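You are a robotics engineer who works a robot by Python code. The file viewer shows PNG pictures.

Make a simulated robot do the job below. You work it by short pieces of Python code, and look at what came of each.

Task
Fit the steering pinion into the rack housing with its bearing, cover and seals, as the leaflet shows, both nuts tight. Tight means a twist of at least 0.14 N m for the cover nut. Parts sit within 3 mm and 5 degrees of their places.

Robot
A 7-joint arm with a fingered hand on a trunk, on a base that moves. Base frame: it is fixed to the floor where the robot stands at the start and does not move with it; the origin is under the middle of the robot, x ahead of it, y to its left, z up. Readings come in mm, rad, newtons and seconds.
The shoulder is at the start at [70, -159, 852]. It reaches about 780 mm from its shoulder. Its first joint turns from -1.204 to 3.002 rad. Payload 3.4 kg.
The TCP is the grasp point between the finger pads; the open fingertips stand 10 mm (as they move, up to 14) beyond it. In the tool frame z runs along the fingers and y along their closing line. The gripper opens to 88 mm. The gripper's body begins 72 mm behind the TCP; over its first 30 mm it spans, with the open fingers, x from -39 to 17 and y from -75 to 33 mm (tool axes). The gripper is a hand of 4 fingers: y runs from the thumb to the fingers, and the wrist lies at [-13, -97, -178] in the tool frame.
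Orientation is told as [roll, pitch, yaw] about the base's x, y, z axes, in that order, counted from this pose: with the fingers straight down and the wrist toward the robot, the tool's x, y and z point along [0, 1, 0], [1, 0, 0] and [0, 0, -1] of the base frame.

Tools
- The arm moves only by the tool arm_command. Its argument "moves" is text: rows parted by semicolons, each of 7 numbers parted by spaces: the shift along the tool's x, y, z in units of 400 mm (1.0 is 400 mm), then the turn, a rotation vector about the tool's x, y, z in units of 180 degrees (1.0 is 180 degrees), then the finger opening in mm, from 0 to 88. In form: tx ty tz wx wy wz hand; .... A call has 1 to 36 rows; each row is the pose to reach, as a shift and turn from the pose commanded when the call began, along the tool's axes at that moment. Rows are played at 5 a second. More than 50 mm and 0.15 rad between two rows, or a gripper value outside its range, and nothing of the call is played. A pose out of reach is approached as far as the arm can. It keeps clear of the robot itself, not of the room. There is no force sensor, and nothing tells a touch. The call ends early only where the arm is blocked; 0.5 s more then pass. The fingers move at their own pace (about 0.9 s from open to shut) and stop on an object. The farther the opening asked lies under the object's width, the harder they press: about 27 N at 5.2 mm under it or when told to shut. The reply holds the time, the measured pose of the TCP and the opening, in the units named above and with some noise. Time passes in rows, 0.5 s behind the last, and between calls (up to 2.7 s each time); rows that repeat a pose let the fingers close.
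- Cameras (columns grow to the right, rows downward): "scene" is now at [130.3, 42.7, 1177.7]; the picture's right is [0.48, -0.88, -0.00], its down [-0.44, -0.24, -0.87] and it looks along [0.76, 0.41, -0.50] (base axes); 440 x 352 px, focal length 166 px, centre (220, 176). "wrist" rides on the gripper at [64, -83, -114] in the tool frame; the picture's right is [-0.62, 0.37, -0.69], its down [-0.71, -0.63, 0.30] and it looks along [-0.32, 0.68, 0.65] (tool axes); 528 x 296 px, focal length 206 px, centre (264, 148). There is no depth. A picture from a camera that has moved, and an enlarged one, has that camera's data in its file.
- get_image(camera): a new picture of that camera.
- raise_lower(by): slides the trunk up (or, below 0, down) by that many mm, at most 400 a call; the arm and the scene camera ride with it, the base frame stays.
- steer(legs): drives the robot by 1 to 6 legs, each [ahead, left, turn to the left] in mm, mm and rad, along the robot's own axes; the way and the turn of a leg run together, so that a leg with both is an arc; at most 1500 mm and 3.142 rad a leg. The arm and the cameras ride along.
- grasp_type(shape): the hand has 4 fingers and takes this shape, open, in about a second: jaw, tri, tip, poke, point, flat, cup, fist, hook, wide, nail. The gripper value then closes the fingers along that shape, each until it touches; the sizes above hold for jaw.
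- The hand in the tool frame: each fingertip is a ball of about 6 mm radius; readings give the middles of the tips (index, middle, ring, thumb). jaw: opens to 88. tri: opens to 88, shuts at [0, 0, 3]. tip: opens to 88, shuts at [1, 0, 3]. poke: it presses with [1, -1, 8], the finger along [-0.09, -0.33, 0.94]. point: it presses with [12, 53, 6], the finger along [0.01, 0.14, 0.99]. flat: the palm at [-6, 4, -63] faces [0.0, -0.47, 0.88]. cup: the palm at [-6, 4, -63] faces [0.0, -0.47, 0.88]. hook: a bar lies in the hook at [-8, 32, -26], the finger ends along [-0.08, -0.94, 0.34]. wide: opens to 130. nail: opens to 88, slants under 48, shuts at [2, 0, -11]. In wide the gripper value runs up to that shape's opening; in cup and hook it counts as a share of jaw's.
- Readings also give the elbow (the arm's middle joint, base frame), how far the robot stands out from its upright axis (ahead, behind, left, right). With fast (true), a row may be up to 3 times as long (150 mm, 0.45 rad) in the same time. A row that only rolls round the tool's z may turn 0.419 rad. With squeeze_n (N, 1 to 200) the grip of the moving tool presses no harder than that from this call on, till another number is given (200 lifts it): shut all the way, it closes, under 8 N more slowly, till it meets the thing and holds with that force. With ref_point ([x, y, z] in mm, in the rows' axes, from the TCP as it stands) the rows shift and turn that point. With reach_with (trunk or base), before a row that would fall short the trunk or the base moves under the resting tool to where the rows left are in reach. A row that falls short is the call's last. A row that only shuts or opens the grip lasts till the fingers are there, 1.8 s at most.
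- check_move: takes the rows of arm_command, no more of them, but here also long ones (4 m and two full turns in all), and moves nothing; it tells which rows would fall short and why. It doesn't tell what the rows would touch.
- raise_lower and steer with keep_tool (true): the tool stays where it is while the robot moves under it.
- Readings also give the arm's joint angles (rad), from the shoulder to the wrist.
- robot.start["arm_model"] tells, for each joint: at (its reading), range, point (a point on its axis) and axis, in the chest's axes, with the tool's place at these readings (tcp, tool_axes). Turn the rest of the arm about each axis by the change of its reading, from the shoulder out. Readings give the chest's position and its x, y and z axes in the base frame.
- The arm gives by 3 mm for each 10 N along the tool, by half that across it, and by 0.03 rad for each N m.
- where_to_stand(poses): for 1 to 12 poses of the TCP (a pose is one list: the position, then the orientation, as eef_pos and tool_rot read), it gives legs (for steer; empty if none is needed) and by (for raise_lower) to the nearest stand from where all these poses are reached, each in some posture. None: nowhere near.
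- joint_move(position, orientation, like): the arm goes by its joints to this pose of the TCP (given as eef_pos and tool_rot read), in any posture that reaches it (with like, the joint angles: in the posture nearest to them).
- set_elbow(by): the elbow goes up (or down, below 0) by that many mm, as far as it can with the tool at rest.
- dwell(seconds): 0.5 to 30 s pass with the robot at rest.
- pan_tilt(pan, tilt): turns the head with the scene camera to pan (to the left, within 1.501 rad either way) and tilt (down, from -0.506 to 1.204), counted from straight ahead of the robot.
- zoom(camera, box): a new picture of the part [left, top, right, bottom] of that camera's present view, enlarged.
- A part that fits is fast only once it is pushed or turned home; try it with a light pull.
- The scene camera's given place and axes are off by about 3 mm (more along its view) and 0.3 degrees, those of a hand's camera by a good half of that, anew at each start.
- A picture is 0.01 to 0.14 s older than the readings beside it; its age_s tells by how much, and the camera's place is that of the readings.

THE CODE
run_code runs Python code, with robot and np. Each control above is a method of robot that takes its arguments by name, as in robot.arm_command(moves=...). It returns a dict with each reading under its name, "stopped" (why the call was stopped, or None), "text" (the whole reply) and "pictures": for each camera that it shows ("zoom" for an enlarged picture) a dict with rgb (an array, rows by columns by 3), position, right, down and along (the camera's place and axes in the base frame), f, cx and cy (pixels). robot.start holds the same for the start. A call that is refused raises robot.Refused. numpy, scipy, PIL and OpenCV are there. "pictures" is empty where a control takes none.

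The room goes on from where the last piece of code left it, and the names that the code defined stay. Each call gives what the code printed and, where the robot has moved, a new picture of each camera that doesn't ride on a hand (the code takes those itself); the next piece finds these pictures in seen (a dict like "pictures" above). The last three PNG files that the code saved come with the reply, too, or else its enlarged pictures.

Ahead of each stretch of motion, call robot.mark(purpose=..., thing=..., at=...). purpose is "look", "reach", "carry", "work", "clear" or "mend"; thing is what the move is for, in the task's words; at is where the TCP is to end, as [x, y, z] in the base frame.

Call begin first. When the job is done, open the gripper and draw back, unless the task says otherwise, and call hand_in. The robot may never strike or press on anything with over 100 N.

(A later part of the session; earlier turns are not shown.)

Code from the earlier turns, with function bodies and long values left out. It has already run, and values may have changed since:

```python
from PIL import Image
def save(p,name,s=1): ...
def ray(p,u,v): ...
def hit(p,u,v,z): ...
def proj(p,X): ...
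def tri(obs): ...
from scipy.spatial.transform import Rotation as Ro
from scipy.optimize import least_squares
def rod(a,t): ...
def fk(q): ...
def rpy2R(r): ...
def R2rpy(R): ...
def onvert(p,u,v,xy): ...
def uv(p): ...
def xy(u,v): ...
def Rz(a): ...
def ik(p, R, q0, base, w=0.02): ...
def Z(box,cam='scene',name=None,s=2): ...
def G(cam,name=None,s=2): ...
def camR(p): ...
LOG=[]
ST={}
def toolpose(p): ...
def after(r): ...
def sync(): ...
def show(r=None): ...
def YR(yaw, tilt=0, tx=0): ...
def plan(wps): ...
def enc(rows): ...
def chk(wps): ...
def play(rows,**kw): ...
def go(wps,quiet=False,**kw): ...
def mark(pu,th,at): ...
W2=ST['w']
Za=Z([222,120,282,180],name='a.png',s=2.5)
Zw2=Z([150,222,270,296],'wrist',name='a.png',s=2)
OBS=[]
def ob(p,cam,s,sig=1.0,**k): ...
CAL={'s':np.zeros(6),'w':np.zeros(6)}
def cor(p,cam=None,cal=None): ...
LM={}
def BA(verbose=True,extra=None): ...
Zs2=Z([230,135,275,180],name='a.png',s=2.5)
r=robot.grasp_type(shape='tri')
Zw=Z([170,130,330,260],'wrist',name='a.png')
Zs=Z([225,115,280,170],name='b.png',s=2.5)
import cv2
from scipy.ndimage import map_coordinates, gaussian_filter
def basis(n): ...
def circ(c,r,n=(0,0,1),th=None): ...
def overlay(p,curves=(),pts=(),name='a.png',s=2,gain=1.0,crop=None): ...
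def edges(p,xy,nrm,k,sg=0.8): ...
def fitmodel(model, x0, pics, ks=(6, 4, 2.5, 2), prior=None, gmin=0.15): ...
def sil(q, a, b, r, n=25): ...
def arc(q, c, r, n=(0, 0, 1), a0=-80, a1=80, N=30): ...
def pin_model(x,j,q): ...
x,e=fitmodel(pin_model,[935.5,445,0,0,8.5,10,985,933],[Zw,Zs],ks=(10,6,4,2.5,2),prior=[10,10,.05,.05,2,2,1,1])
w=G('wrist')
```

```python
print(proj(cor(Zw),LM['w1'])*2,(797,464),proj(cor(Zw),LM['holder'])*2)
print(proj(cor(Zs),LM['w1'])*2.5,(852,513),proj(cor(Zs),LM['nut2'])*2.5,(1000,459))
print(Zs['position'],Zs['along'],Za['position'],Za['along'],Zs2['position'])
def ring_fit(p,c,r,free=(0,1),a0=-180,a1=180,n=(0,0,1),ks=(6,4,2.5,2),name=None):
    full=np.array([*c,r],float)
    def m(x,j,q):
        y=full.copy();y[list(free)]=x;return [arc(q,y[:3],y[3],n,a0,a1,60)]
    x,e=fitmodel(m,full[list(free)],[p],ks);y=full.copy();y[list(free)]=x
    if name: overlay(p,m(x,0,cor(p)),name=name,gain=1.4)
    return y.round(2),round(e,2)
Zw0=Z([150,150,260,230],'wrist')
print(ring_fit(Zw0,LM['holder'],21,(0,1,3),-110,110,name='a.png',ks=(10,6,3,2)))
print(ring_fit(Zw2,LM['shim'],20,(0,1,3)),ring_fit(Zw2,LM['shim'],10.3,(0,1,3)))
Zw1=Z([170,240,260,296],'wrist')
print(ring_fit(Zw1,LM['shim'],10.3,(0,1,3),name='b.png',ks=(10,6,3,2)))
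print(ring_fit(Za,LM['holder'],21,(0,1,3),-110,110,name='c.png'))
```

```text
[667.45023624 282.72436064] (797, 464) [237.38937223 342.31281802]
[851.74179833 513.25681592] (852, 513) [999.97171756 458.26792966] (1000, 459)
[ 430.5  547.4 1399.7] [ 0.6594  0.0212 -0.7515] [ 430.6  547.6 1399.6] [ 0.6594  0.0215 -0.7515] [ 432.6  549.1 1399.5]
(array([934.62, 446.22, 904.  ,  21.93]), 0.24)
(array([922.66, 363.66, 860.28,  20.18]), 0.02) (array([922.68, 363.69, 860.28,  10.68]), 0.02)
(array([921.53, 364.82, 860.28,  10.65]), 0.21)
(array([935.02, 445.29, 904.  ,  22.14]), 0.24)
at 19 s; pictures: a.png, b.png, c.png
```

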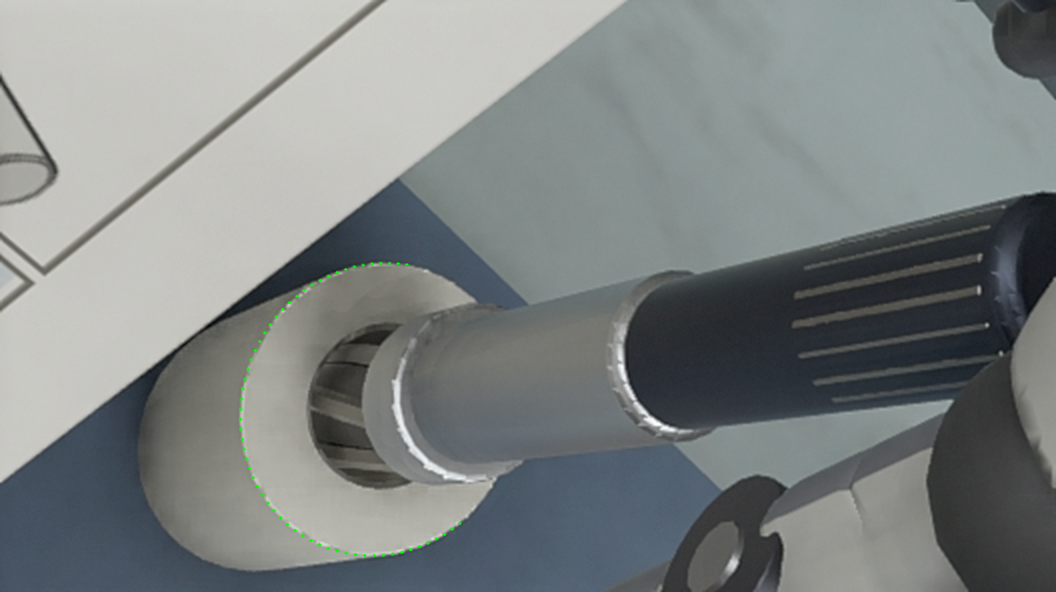

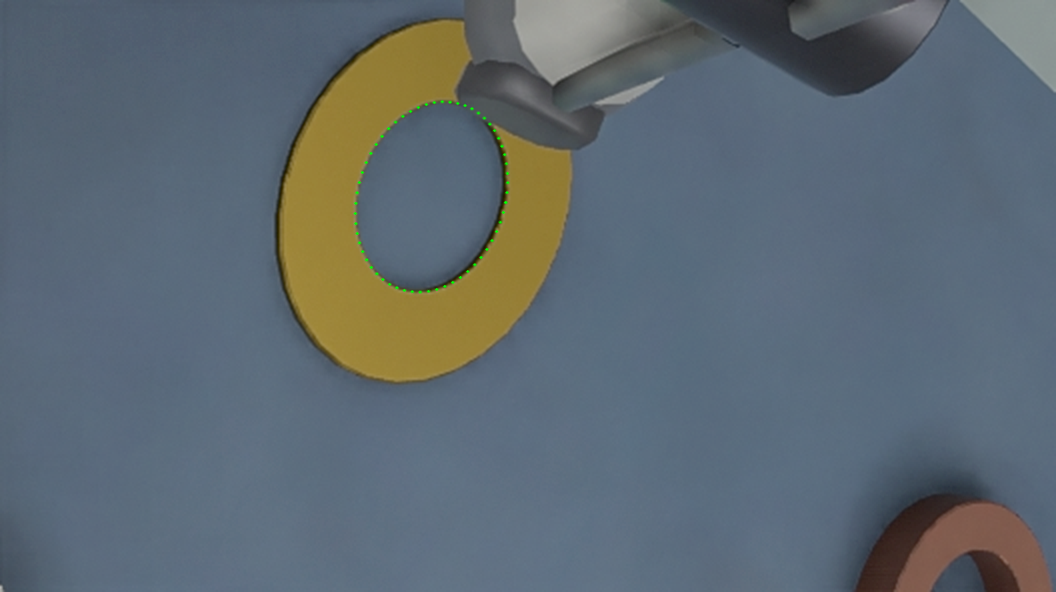

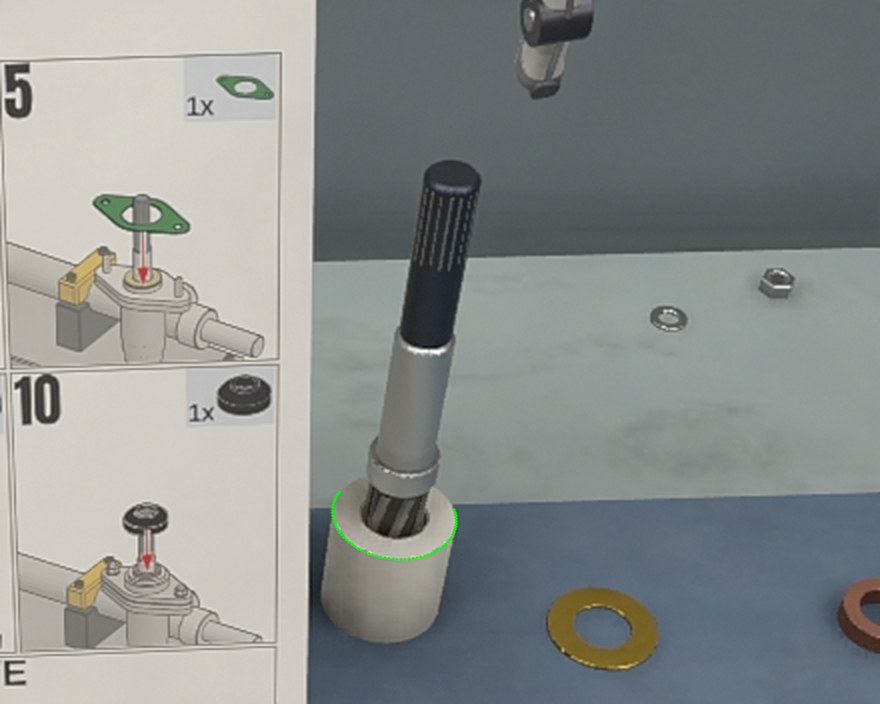

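```python
def pin_w(x,j,q):
    A=lambda z:np.array([x[0]+x[2]*(z-1022),x[1]+x[3]*(z-1022),z]);n=[x[2],x[3],1]
    return sil(q,A(940),A(980),10)+sil(q,A(992),A(1030),8.7)+[arc(q,A(985.5),8.7,n)]+[arc(q,A(1046.4),8.7,n,0,60)]
x,e=fitmodel(pin_w,[931,442.6,-.03,-.02],[Zw0],ks=(6,4,2.5,2),prior=[10,10,.05,.05]);print(x.round(3),e)
overlay(Zw0,pin_w(x,0,cor(Zw0)),name='c.png',gain=1.5)
rel=ST['mR'].T@(np.array([x[0],x[1],1022])-ST['m']);print(rel)
g=ST['p']+ST['R']@np.array([rel[0]-0.3,rel[1],0])
mark('reach','steering pinion',g)
go([(g,None,30,3),(g,None,30)])
Zw=Z([170,130,330,260],'wrist',name='a.png')
Zs=Z([235,118,275,152],name='b.png',s=2.5)
x,e=fitmodel(pin_w,x,[Zw],ks=(10,6,4,2.5,2),prior=[10,10,.05,.05]);print(x.round(3),e,ST['mR'].T@(np.array([x[0],x[1],1022])-ST['m']))
overlay(Zw,pin_w(x,0,cor(Zw)),[ST['m']+ST['mR']@t for t in ST['r']['fingertips']],name='a.png',gain=1.5);
```

```text
[ 9.30664e+02  4.42859e+02 -3.30000e-02 -2.50000e-02] 0.23150680240525745
[-6.11570288 -1.87156015  1.30522811]
t 20.7 stop None eef [931.6, 442.7, 1025.9] [0.002, 0.004, 0.099] cam-derived [ 932.8  441.1 1025.9] [0.0011 0.0031 0.0996] 
 cmd [ 933.4  442.  1025. ] [0.  0.  0.1] w 29.9 [[6.8, 19.4, 2.0], [-7.2, 16.7, 0.5], [-21.0, -5.3, -47.0], [1.4, -14.1, 0.6]] 
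 q [2.779, 0.464, -0.061, 1.703, -0.855, -0.469, 0.581] elbow [582.8, 332.6, 1324.4] chest z 1102.6
[ 9.30444e+02  4.46229e+02 -1.80000e-02 -2.00000e-03] 0.21998172877280595 [ 5.29663852 -1.81021295  3.88188162]
at 21 s; pictures: scene, c.png, b.png, a.png
```

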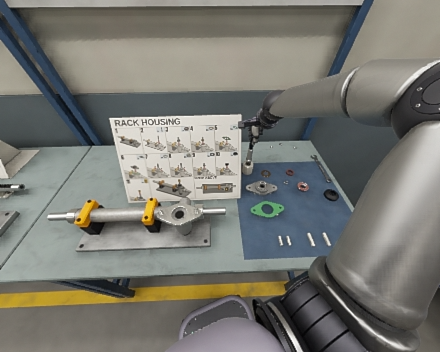

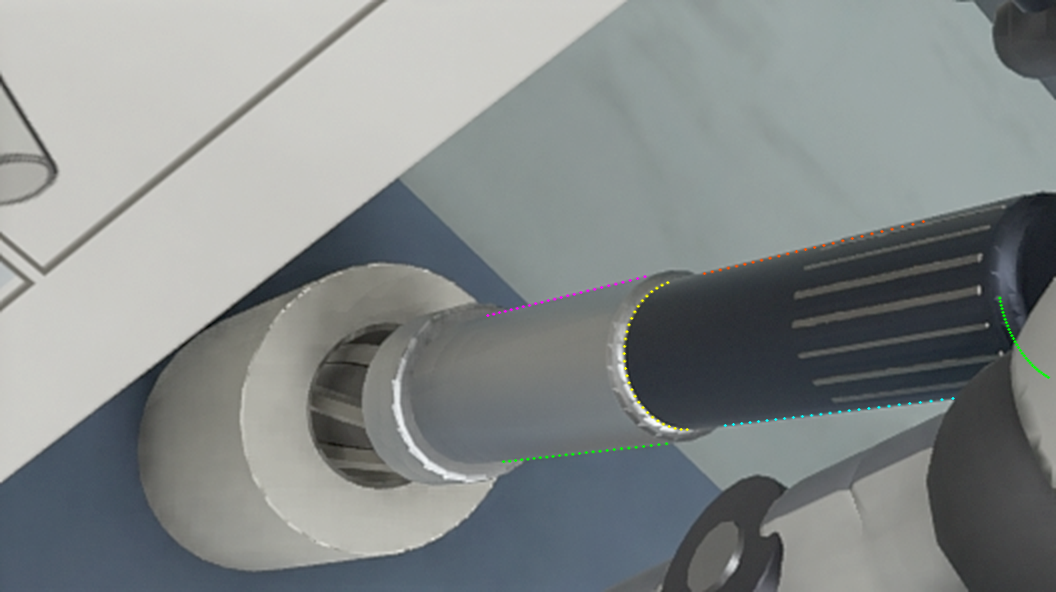

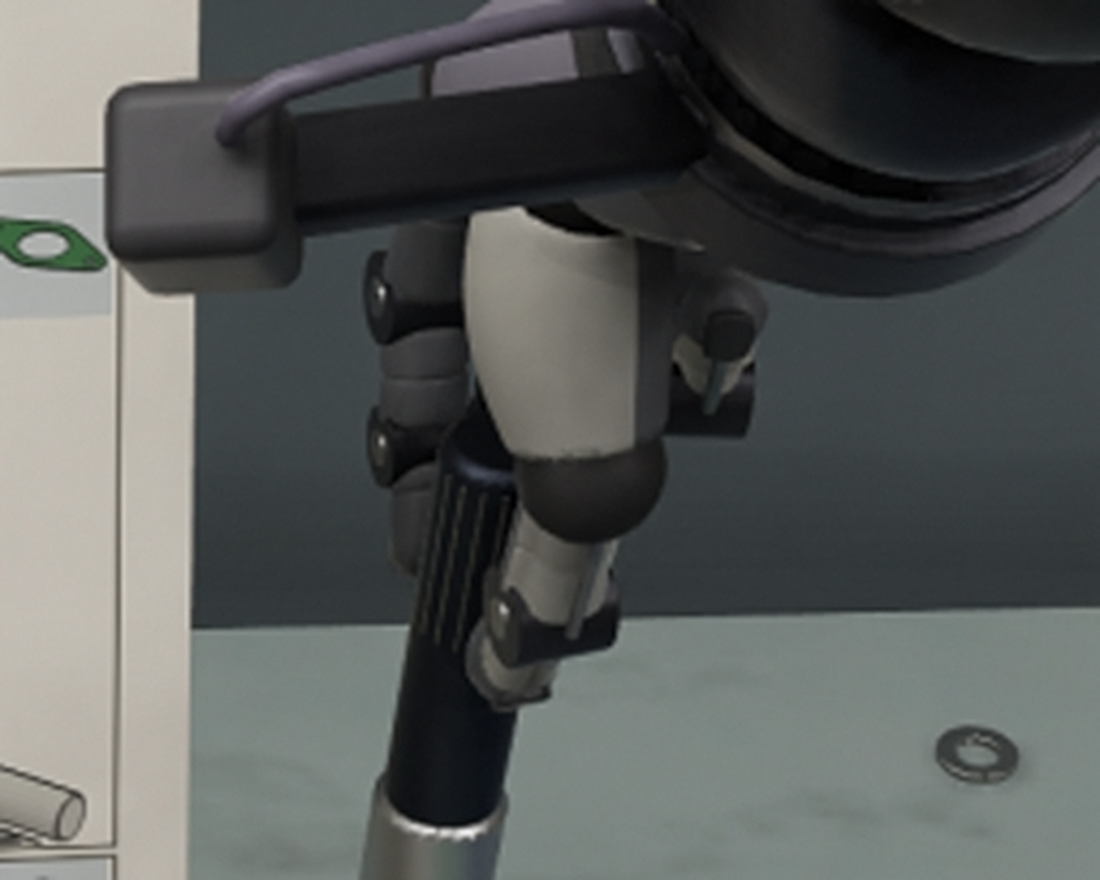

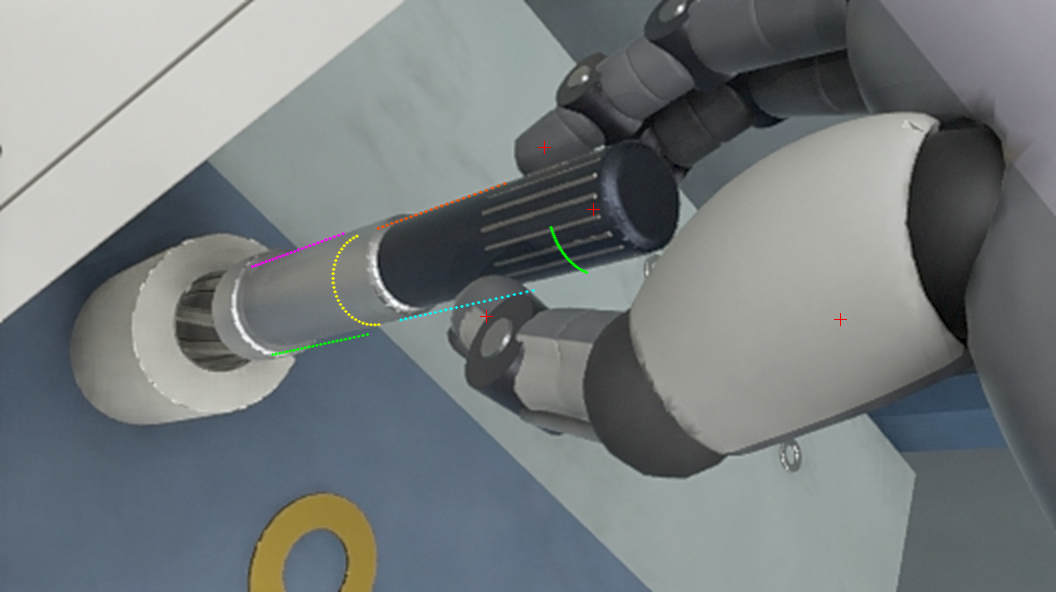

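```python
t=hit(cor(Zw),641/2,194/2,1047.4);print(t)
s=(t[:2]-[934.6,446])/(1047.4-904)
x0=[*(t[:2]-s*25.4),*s]
x,e=fitmodel(pin_w,x0,[Zw],ks=(6,4,2.5,2),prior=[10,10,.05,.05]);print(x.round(3),e,ST['mR'].T@(np.array([x[0],x[1],1022])-ST['m']))
overlay(Zw,pin_w(x,0,cor(Zw)),[ST['m']+ST['mR']@t for t in ST['r']['fingertips']],name='a.png',gain=1.5);
overlay(Zs,pin_w(x,0,cor(Zs)),[ST['m']+ST['mR']@t for t in ST['r']['fingertips']],name='b.png',gain=1.5,s=2.5);
print(ring_fit(Zw,LM['shim'],10.65,(0,1),ks=(10,6,3,2)))
for l in LOG: print((l[1].T@(l[2]-l[0])).round(1))
```

```text
[ 939.69675193  441.69646169 1047.4       ]
[ 9.39671e+02  4.41630e+02 -8.00000e-03 -8.00000e-03] 0.2590155040001373 [-0.19734997  6.91400729  3.84879285]
(array([924.42, 361.75, 860.28,  10.65]), 0.03)
[  63.9  -84.4 -116.3]
[  63.3  -83.5 -113.5]
[  65.1  -83.4 -113.8]
[  64.9  -85.5 -113.1]
[  62.5  -82.9 -115.9]
at 21 s; pictures: a.png, b.png
```

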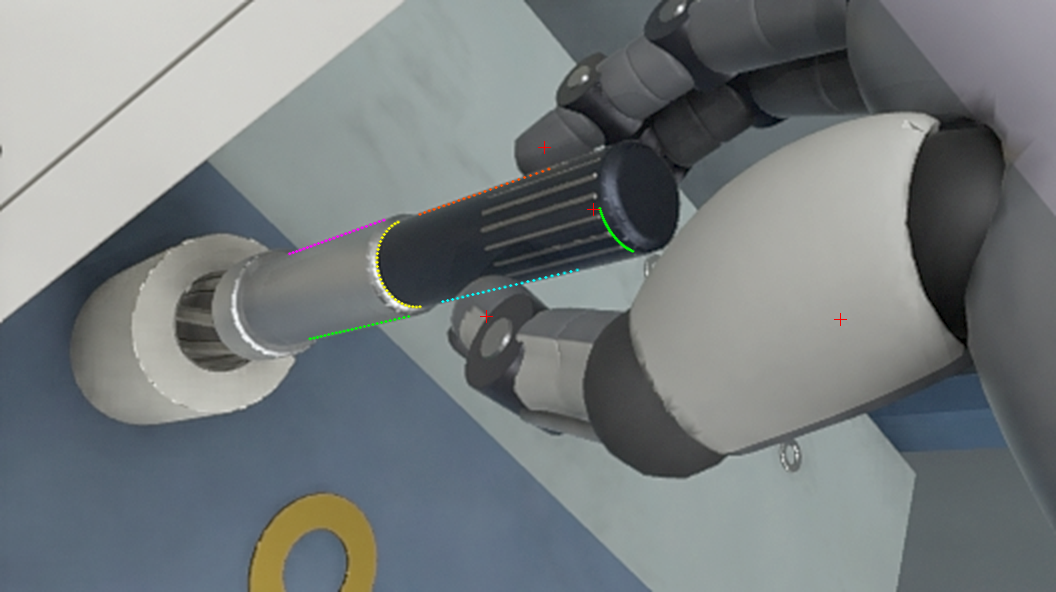

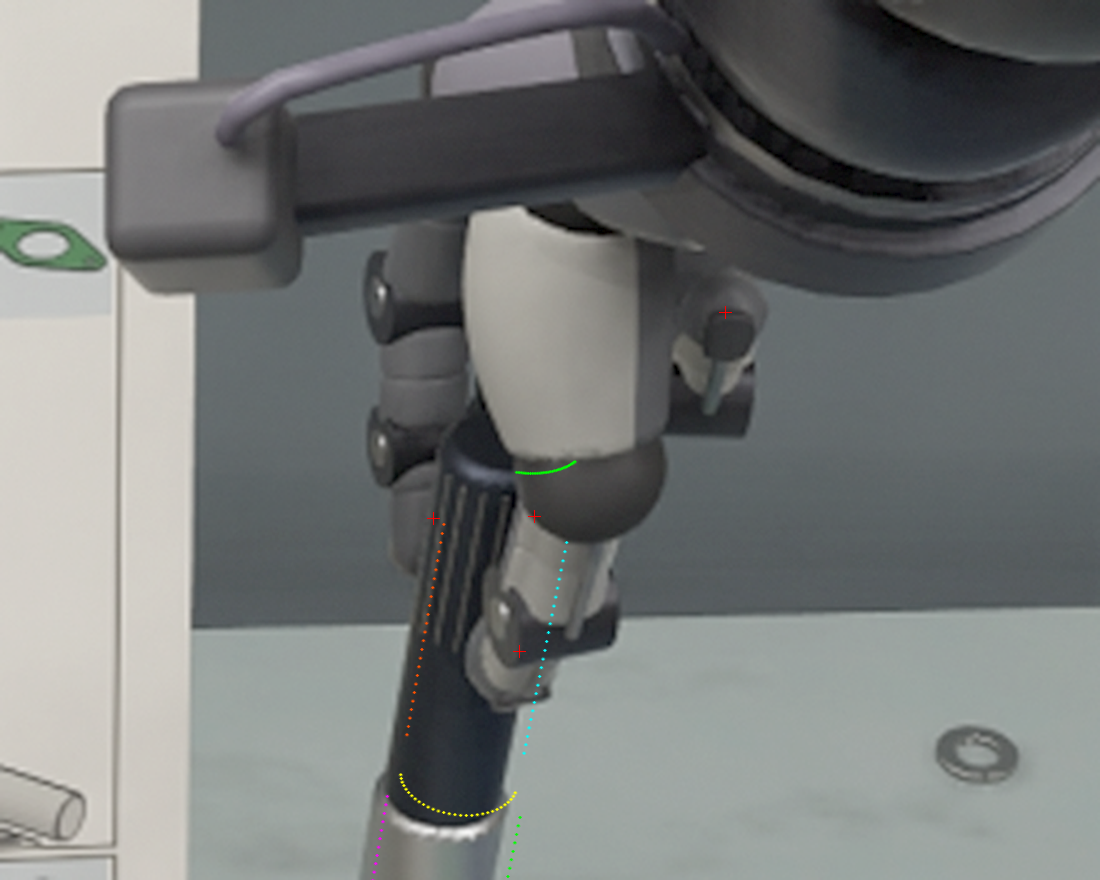

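```python
print(proj(cor(Zs2),LM['w1'])*2.5,(929,237),Zs2['f'])
go([(None,None,0)],squeeze_n=16)
Zw=Z([170,130,330,260],'wrist',name='a.png')
Zs=Z([235,118,275,152],name='b.png',s=2.5)
print(Zs['position'],proj(cor(Zs),LM['w1'])*2.5)
```

```text
[927.1883294  237.32987081] (929, 237) 1299.5
t 22.3 stop None eef [931.6, 442.6, 1025.7] [0.002, 0.004, 0.099] cam-derived [ 932.9  441.1 1025.7] [0.0012 0.003  0.0993] 
 cmd [ 933.4  442.  1025. ] [0.  0.  0.1] w 9.9 [[8.0, 14.6, 4.2], [-6.8, 7.0, 1.7], [-21.4, -6.5, -49.0], [-0.4, -10.9, 1.3]] 
 q [2.779, 0.464, -0.061, 1.703, -0.855, -0.469, 0.583] elbow [582.8, 332.6, 1324.4] chest z 1102.5
[ 431.   547.6 1399.6] [976.59796469 752.98753711]
at 22 s; pictures: scene, a.png, b.png
```

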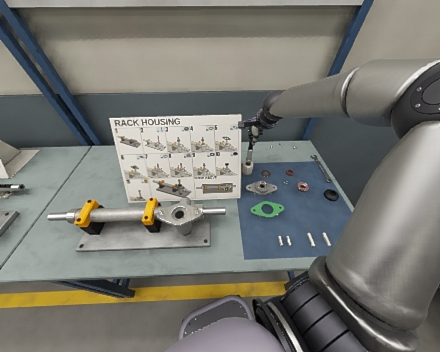

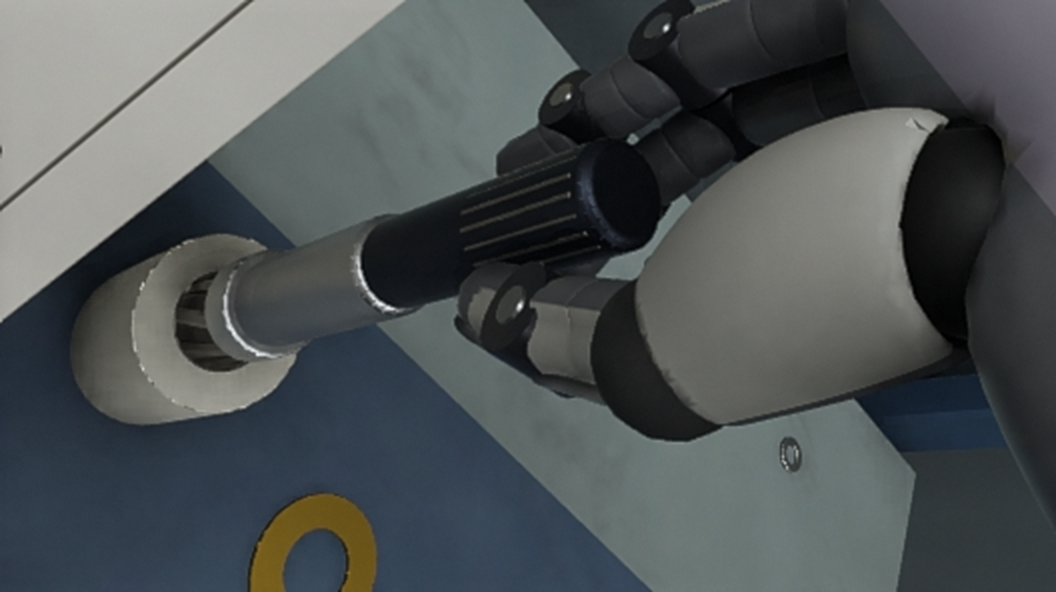

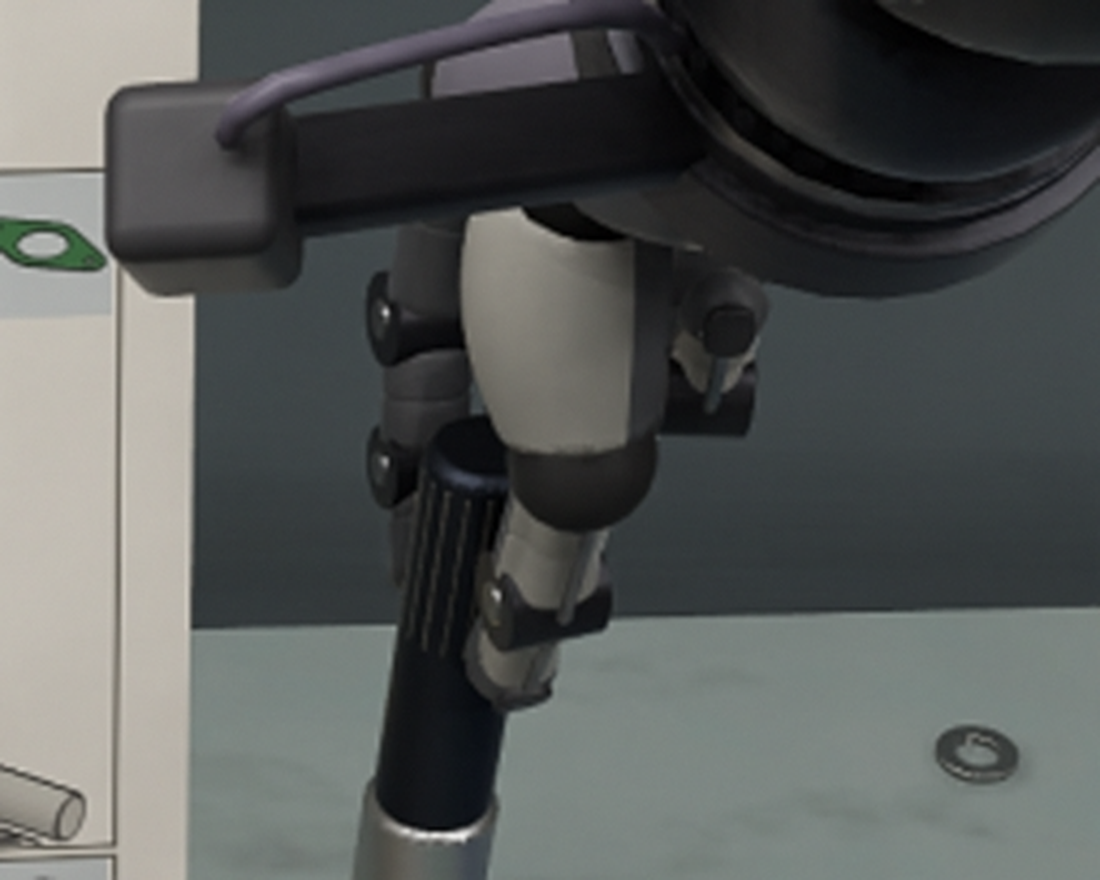

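```python
mark('carry','steering pinion',[650,666,1075])
p=ST['p'].copy()
go([(p+[-0.5,0.5,30],None,0,8)])
Zw=Z([170,130,330,260],'wrist',name='a.png')
Zs=Z([228,112,290,178],name='b.png',s=2.5)
```

```text
t 23.7 stop None eef [932.7, 443.8, 1057.2] [0.002, 0.003, 0.099] cam-derived [ 932.4  443.9 1056.5] [0.0015 0.0006 0.0992] 
 cmd [ 932.9  442.5 1055. ] [0.  0.  0.1] w 0.4 [[7.1, 9.6, 3.3], [-8.1, 3.1, 3.0], [-20.8, -6.5, -47.8], [1.2, -3.1, 2.1]] 
 q [2.822, 0.475, -0.028, 1.658, -0.82, -0.565, 0.532] elbow [574.5, 328.2, 1329.6] chest z 1102.6
at 24 s; pictures: scene, a.png, b.png
```

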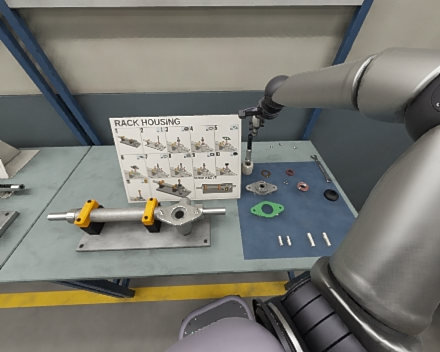

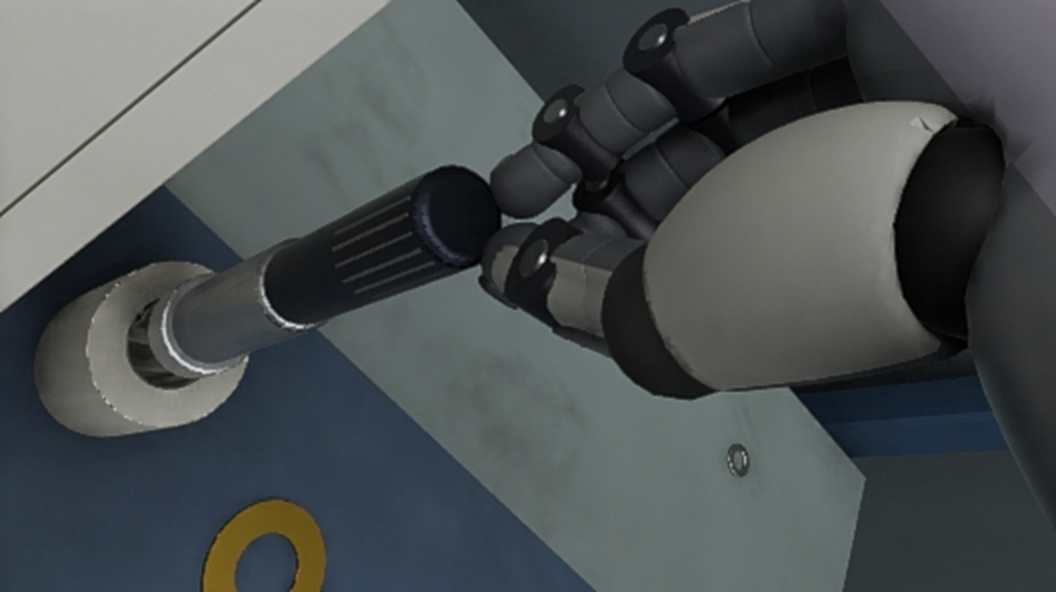

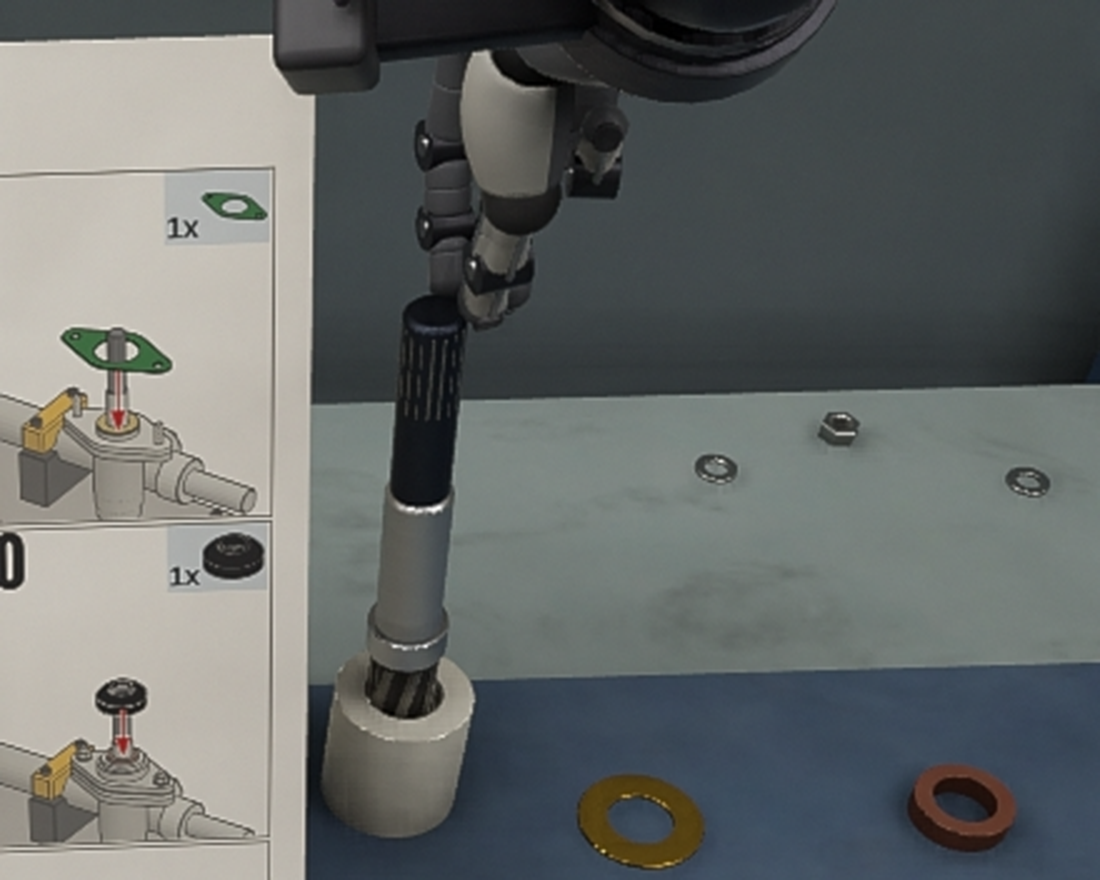

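```python
CP=np.array([64.0,-83.5,-114.5])
CR=Ro.from_matrix([l[1].T@Ro.from_matrix(l[3]).as_matrix() for l in LOG]).mean().as_matrix()
ST['p']=ST['p']+[-0.6,0.2,1.5];ST['R']=Ro.from_rotvec([0.002,0.003,0]).as_matrix()@ST['R']
def cmdcam(p):
    q=dict(p);q['position']=ST['p']+ST['R']@CP;q['right'],q['down'],q['along']=(ST['R']@CR).T;q['tp']=ST['p'].copy();q['tR']=ST['R'].copy();return q
def ZW(box,name=None,s=2): return cmdcam(Z(box,'wrist',name,s))
def ZWat(X,half=30,name=None,s=2):
    u,v=proj(cor(cmdcam(ST['w'])),X);hw=half*528/296
    u=np.clip(u,hw,528-hw);v=np.clip(v,half,296-half)
    return ZW([u-hw,v-half,u+hw,v+half],name,s)
def ZSat(X,half=25,name=None,s=2.5):
    u,v=proj(cor(G('scene')),X);hw=half*1.25
    u=np.clip(u,hw,440-hw);v=np.clip(v,half,352-half)
    return Z([u-hw,v-half,u+hw,v+half],'scene',name,s)
def tips(): return ST['p']+np.array(ST['r']['fingertips'])@ST['R'].T
def totool(X): return (np.array(X)-ST['p'])@ST['R']
mark('mend','steering pinion',ST['p'])
r=robot.grasp_type(shape='tip');after(r);ST['o']=r['gripper_width'];show(r)
Zw=ZW([160,135,290,225]);Zs=Z([228,112,290,178])
t=hit(cor(Zw),*(proj(cor(Zw),[936,448,1047])),1047.4)
overlay(Zw,[],tips(),name='a.png',gain=1.4);overlay(Zs,[],tips(),name='b.png',s=2.5,gain=1.4)
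print(ring_fit(ZWat(LM['shim']),LM['shim'],10.65,(0,1),ks=(12,6,3,2)))
```

```text
t 24.6 stop None eef [931.9, 445.5, 1055.6] [0.002, 0.002, 0.1] cam-derived [ 931.1  444.5 1057.1] [0.0034 0.0034 0.1001] 
 cmd [ 932.3  442.7 1056.5] [0.0023 0.0028 0.1   ] w 83.2 [[1.1, 48.0, 1.3], [-7.9, -4.1, -37.1], [-21.6, -6.2, -46.8], [0.5, -47.3, 1.4]] 
 q [2.822, 0.475, -0.028, 1.66, -0.819, -0.565, 0.532] elbow [574.5, 328.2, 1329.6] chest z 1102.6
(array([924.29, 362.71, 860.28,  10.65]), 0.23)
at 25 s; pictures: scene, a.png, b.png
```

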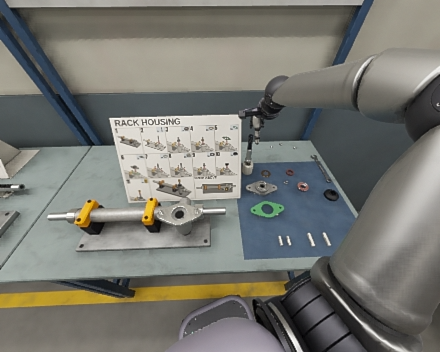

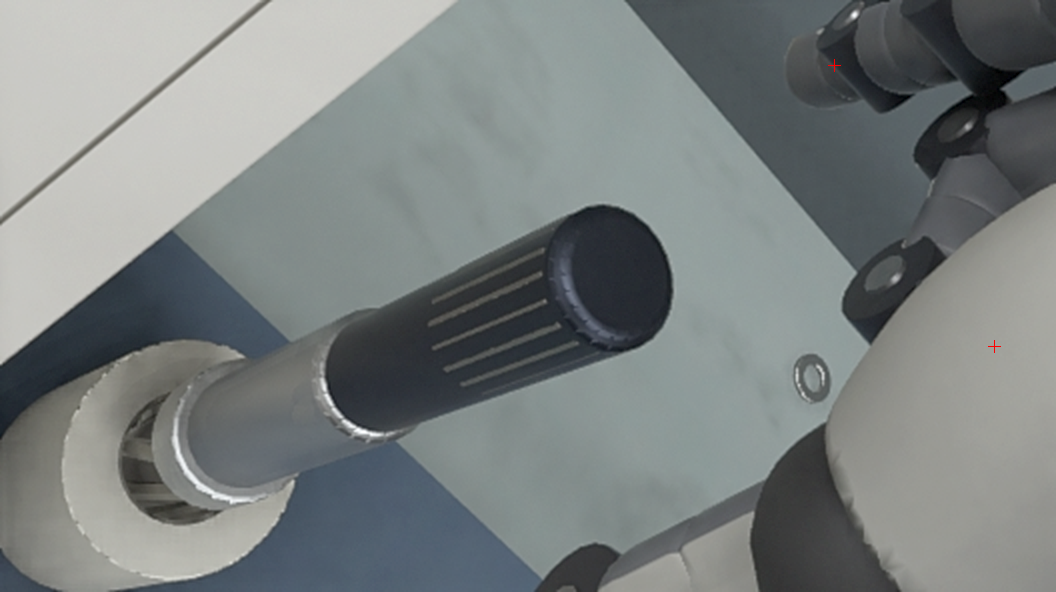

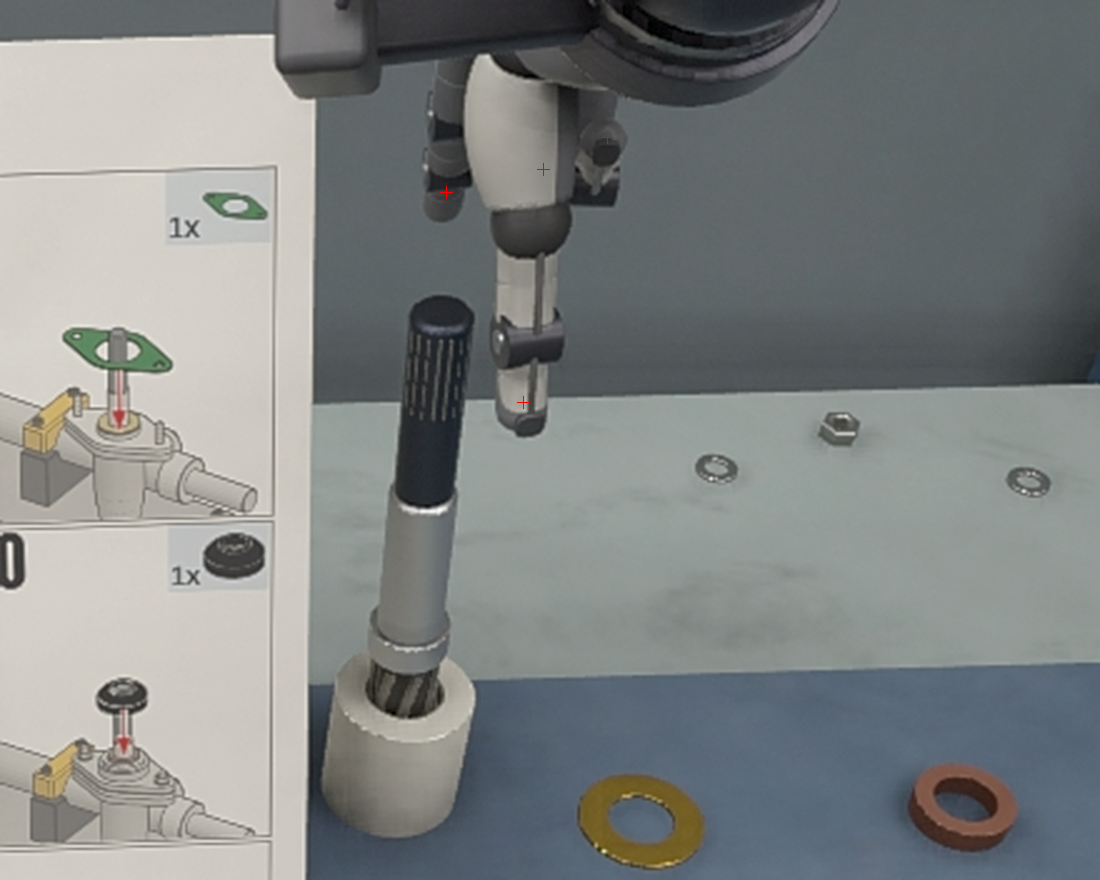

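```python
def setcam(p,tp,tR):
    q=dict(p);q['position']=tp+tR@CP;q['right'],q['down'],q['along']=(tR@CR).T;q['tp']=np.array(tp,float);q['tR']=tR;return q
dR=Ro.from_rotvec([0.002,0.003,0]).as_matrix();dp=np.array([-0.6,0.2,1.5])
pA=np.array([922,441,1115.])+dp;pC=np.array([934.6,448.6,1025])+dp;RA=dR@YR(0.1)
# move earlier wrist observations of epoch A to the command frame
for i,o in enumerate(OBS):
    if o[2]=='w' and np.linalg.norm(o[1]['position']-W2['position'])<0.01: OBS[i]=(o[0],setcam(o[1],pA,RA))+o[2:]
def obring(n,p,c,r,a0=-180,a1=180,ks=(12,6,3,2),sig=0.5,name=None,free=(0,1,3)):
    y,e=ring_fit(p,c,r,free,a0,a1,ks=ks,name=name);u,v=proj(cor(p),y[:3]);cam='w' if p['rgb'].shape[1]==528 else 's'
    OBS.append((n,{k:x for k,x in p.items() if k!='rgb'},cam,u,v,sig));print(n,y,e);return y
obring('shim',setcam(Zw1,pC,RA),LM['shim'],10.65)
obring('holder',setcam(Zw0,pC,RA),LM['holder'],22,-110,110,sig=1)
obring('shim',ZWat(LM['shim']),LM['shim'],10.65)
obring('holder',Zw,LM['holder'],22,-110,110,sig=1,name='a.png')
print(proj(cor(Zw),LM['w1'])*2,proj(cor(Zw),LM['w2'])*2)
ob(Zw,'w',2,0.7,w1=(812,378))
def BA(verbose=True,show=None):
    cnt={}
    for o in OBS: cnt[o[0]]=cnt.get(o[0],0)+1
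    names=sorted(n for n in cnt if cnt[n]>1)
    for n in names:
        if n not in LM: LM[n]=tri([(o[1],o[3],o[4]) for o in OBS if o[0]==n])[0]
    O=[o for o in OBS if o[0] in names];keys=[];ei=[]
    for o in O:
        k=(o[2],)+tuple(np.round(o[1]['position'],2))
        if k not in keys: keys.append(k)
        ei.append(keys.index(k))
    ei=np.array(ei);ne=len(keys);nl=len(names);li=np.array([names.index(o[0]) for o in O]);isw=np.array([o[2]=='w' for o in O])
    Rm=Ro.from_matrix([camR(o[1]) for o in O]).as_matrix();Pm=np.array([o[1]['position'] for o in O])
    piv=np.array([o[1].get('tp',o[1]['position']) for o in O])
    F=np.array([[o[1]['f'],o[1]['cx'],o[1]['cy'],o[3],o[4],o[5]] for o in O])
    es=np.zeros((ne,6))
    for o,e in zip(O,ei): es[e]=[.6,.6,.3,.0005,.0005,.0008] if o[2]=='s' else ([.5,.5,.5,.0015,.0015,.0015] if 'tp' in o[1] else [1,1,1,.002,.002,.002])
    x0=np.r_[CAL['s'],CAL['w'],np.concatenate([LM[n] for n in names]),np.zeros(6*ne)]
    def f(x):
        c=np.where(isw[:,None],x[6:12],x[:6]);L=x[12:12+3*nl].reshape(-1,3)[li];E=x[12+3*nl:].reshape(-1,6)
        Re=Ro.from_rotvec(E[ei,3:]).as_matrix();P=Pm+np.einsum('nij,nj->ni',Rm,c[:,:3]);P=piv+np.einsum('nij,nj->ni',Re,P-piv)+E[ei,:3]
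        R=Re@Rm@Ro.from_rotvec(c[:,3:]).as_matrix();Y=np.einsum('nji,nj->ni',R,L-P)
        res=(F[:,1:3]+F[:,:1]*Y[:,:2]/Y[:,2:]-F[:,3:5])/F[:,5:]
        return np.r_[res.ravel(),x[:6]/[2.5,2.5,4,.004,.004,.004],x[6:12]/[1.2,1.2,1.8,.0025,.0025,.0025],(E/es).ravel()]
    s=least_squares(f,x0,x_scale=np.r_[[1,1,1,.002,.002,.002]*2,np.ones(3*nl),[1,1,1,.002,.002,.002]*ne],loss='soft_l1',f_scale=2)
    x=s.x;CAL['s'],CAL['w']=x[:6],x[6:12]
    for i,n in enumerate(names): LM[n]=x[12+3*i:15+3*i]
    sd=np.sqrt(np.diag(np.linalg.inv(s.jac.T@s.jac)))
    np.set_printoptions(suppress=True,linewidth=150)
    print('cal',x[:12].round(4),'\nsd',sd[:12].round(4))
    rr=s.fun[:2*len(O)].reshape(-1,2);print('rms',rr.std().round(2),[(o[0],o[2],e.round(1)) for o,e in zip(O,rr) if np.abs(e).max()>2])
    for i,n in enumerate(names):
        if show is None or n in show: print(n,LM[n].round(1),sd[12+3*i:15+3*i].round(1))
    if verbose:
        for k,e in zip(keys,x[12+3*nl:].reshape(-1,6)): print(k[0],np.round(k[1:]),e[:3].round(2),(e[3:]*1000).round(1))
BA()
dz=LM['ptop'][2]-1047.4
def pin_w(x,j,q):
    A=lambda z:np.array([x[0]+x[2]*(z-1033),x[1]+x[3]*(z-1033),z+dz]);n=[x[2],x[3],1]
    return sil(q,A(940),A(980),10)+sil(q,A(992),A(1040),8.7)+[arc(q,A(985.5),8.7,n)]+[arc(q,A(1047.2),7.9,n,110,250)]
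t=hit(cor(Zw),610/2,277/2,1047.4+dz);s=(t[:2]-LM['holder'][:2])/143
x,e=fitmodel(pin_w,[*(t[:2]-s*14),*s],[Zw],ks=(6,4,2.5,2),prior=[10,10,.05,.05]);print(t,x.round(3),e)
overlay(Zw,pin_w(x,0,cor(Zw)),tips(),name='a.png',gain=1.5);overlay(Zs,pin_w(x,0,cor(Zs)),tips(),name='b.png',gain=1.5,s=2.5);
```

```text
shim [925.1  363.65 860.28  10.7 ] 0.04
holder [938.17 445.43 904.    22.09] 0.25
shim [924.29 362.69 860.28  10.7 ] 0.23
holder [937.33 444.24 904.    22.08] 0.23
[808.07006054 381.2582264 ] [997.85510969 633.71607465]
cal [-0.6176 -0.0841  0.5974  0.0005  0.0003  0.0032 -0.1155  0.1195 -1.0113 -0.0005  0.0028  0.0008] 
sd [1.5762 1.6443 2.3558 0.0023 0.0021 0.0021 1.1162 1.0488 1.4541 0.0019 0.0024 0.0019]
rms 0.43 [('holder', 'w', array([ 3. , -0.5]))]
b1 [640.4 216.4 868.9] [1.6 1.5 1.6]
b2 [637.2 265.7 868.7] [1.6 1.5 1.6]
bearing [847.5 230.  873. ] [1.6 1.5 1.8]
boot [813.1 130.9 882.5] [1.7 1.7 1.9]
bore [649.6 666.9 991.6] [1.7 1.7 2.2]
boss [836.8 397.6 891. ] [1.8 1.4 2.2]
cBR [1167.5   92.   860.1] [2.7 1.9 2.4]
covL [834.3 444.6 874.8] [1.3 1.3 1.8]
covR [835.6 349.  876.6] [1.7 1.5 2.1]
gasL [735.3 435.7 870.3] [1.6 1.4 2.1]
gasR [749.7 340.4 870.1] [1.6 1.5 2. ]
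holder [936.3 445.7 905. ] [1.3 1.3 2. ]
nut1 [872.3 290.5 867.6] [1.8 1.5 2.1]
nut2 [1128.2  257.8  866.9] [2.  1.7 2.3]
ptop [ 936.6  445.7 1048.8] [1.5 1.2 1.9]
sL [ 648.7  716.2 1011. ] [1.8 1.8 2.3]
sR [ 655.   619.5 1011.4] [1.7 1.6 2.1]
seal [928.7 260.4 868.8] [1.4 1.5 1.8]
shim [923.6 364.1 861.4] [1.3 1.4 1.8]
spring [885.7 111.3 870.6] [1.8 1.7 2. ]
w1 [1106.4  307.7  860.9] [1.9 1.6 2.3]
w2 [1101.7  191.   861.1] [2.4 1.7 2.3]
s [ 431.  548. 1400.] [0.23 0.1  0.02] [ 0.1 -0.1  0.1]
w [ 832.  496. 1231.] [ 1.72 -0.78  0.3 ] [-1.1 -1.2 -0.1]
s [ 130.   43. 1178.] [-0.03 -0.17 -0.02] [-0.1  0.  -0.3]
w [ 466.   62. 1193.] [ 0.79 -0.08  0.34] [ 0.4 -1.  -0.4]
s [ 431.  549. 1400.] [-0.09  0.07 -0.01] [0. 0. 0.]
w [ 845.  504. 1141.] [-1.04 -0.02 -0.24] [-0.2  0.8  0. ]
w [ 843.  498. 1171.] [-0.44  0.86 -0.1 ] [ 0.6 -0.1 -0.1]
[ 932.65249176  452.80874356 1048.83245443] [934.247 451.433  -0.029   0.055] 0.1779237369741098
at 25 s; pictures: a.png, b.png
```

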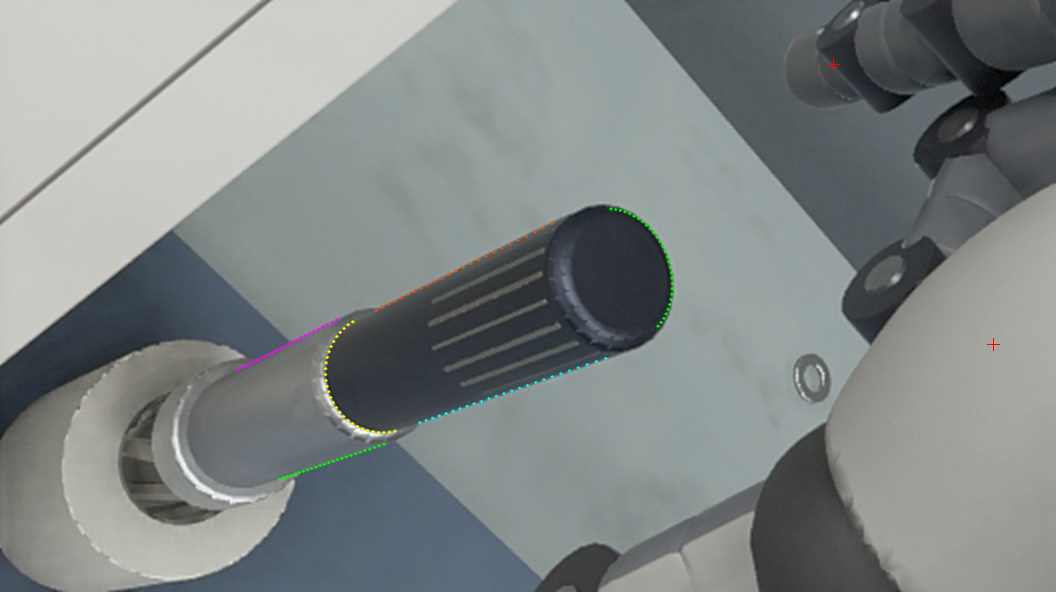

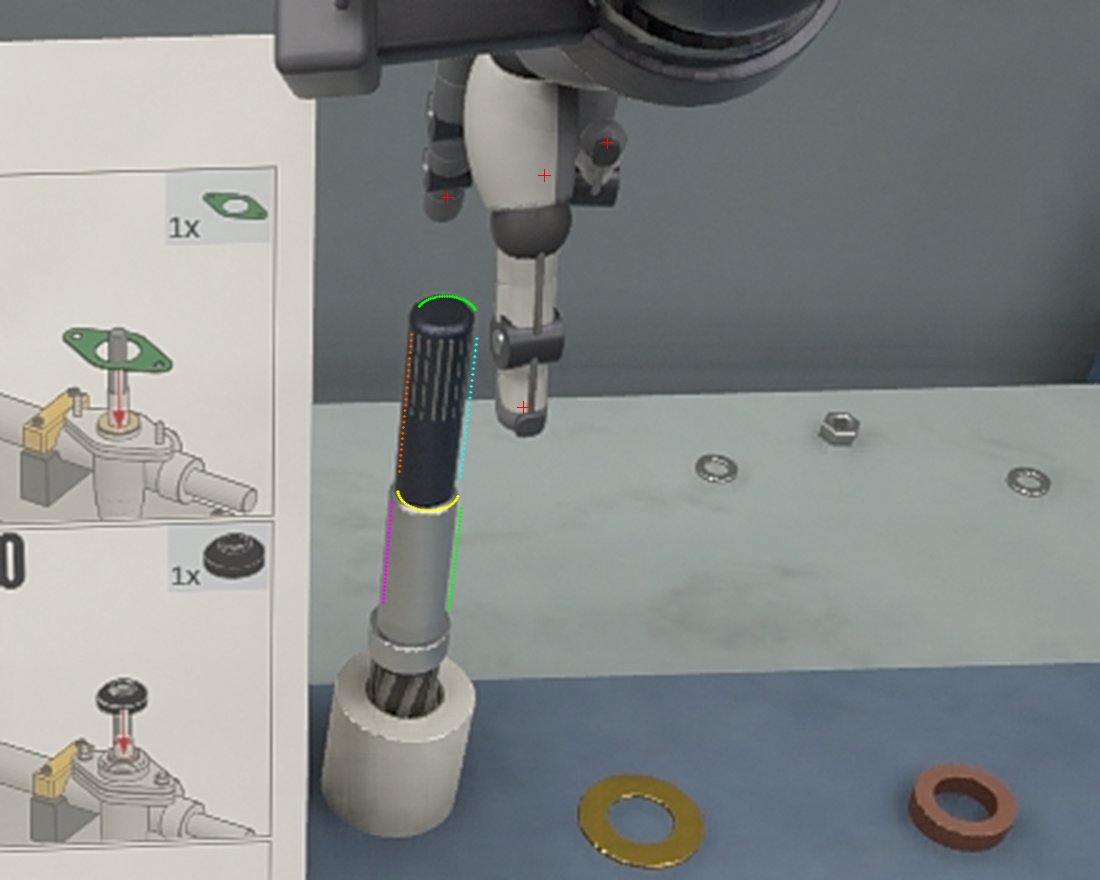

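```python
R=YR(0.1)
g=np.array([x[0],x[1],1037.])-1.0*R[:,0]
mark('reach','steering pinion',g)
go([(g+[0,0,14],R,55,8),(g,R,34,7),(g,R,34)])
Zw=ZW([180,135,300,215]);Zs=Z([235,118,275,152])
t=hit(cor(Zw),*proj(cor(Zw),[932.7,452.8,1048.8]),1047.4+dz)
x,e=fitmodel(pin_w,x,[Zw],ks=(10,6,4,2.5,2),prior=[10,10,.05,.05]);print(x.round(3),e,totool([x[0],x[1],1034.5]))
overlay(Zw,pin_w(x,0,cor(Zw)),tips(),name='a.png',gain=1.5);overlay(Zs,pin_w(x,0,cor(Zs)),tips(),name='b.png',gain=1.5,s=2.5);
```

```text
t 26.2 stop None eef [933.1, 450.5, 1036.4] [0.003, 0.004, 0.097] cam-derived [ 933.4  448.9 1037.3] [0.0012 0.0051 0.0996] 
 cmd [ 934.3  450.4 1037. ] [0.  0.  0.1] w 33.0 [[0.0, 20.2, 2.7], [-6.8, -3.0, -40.3], [-21.0, -5.9, -46.3], [0.0, -21.7, 2.4]] 
 q [2.779, 0.449, -0.038, 1.677, -0.826, -0.503, 0.569] elbow [583.0, 339.9, 1328.4] chest z 1102.6
[934.373 452.268  -0.035   0.057] 0.21696941951509813 [1.8183863  0.20897695 2.5       ]
at 26 s; pictures: scene, a.png, b.png
```

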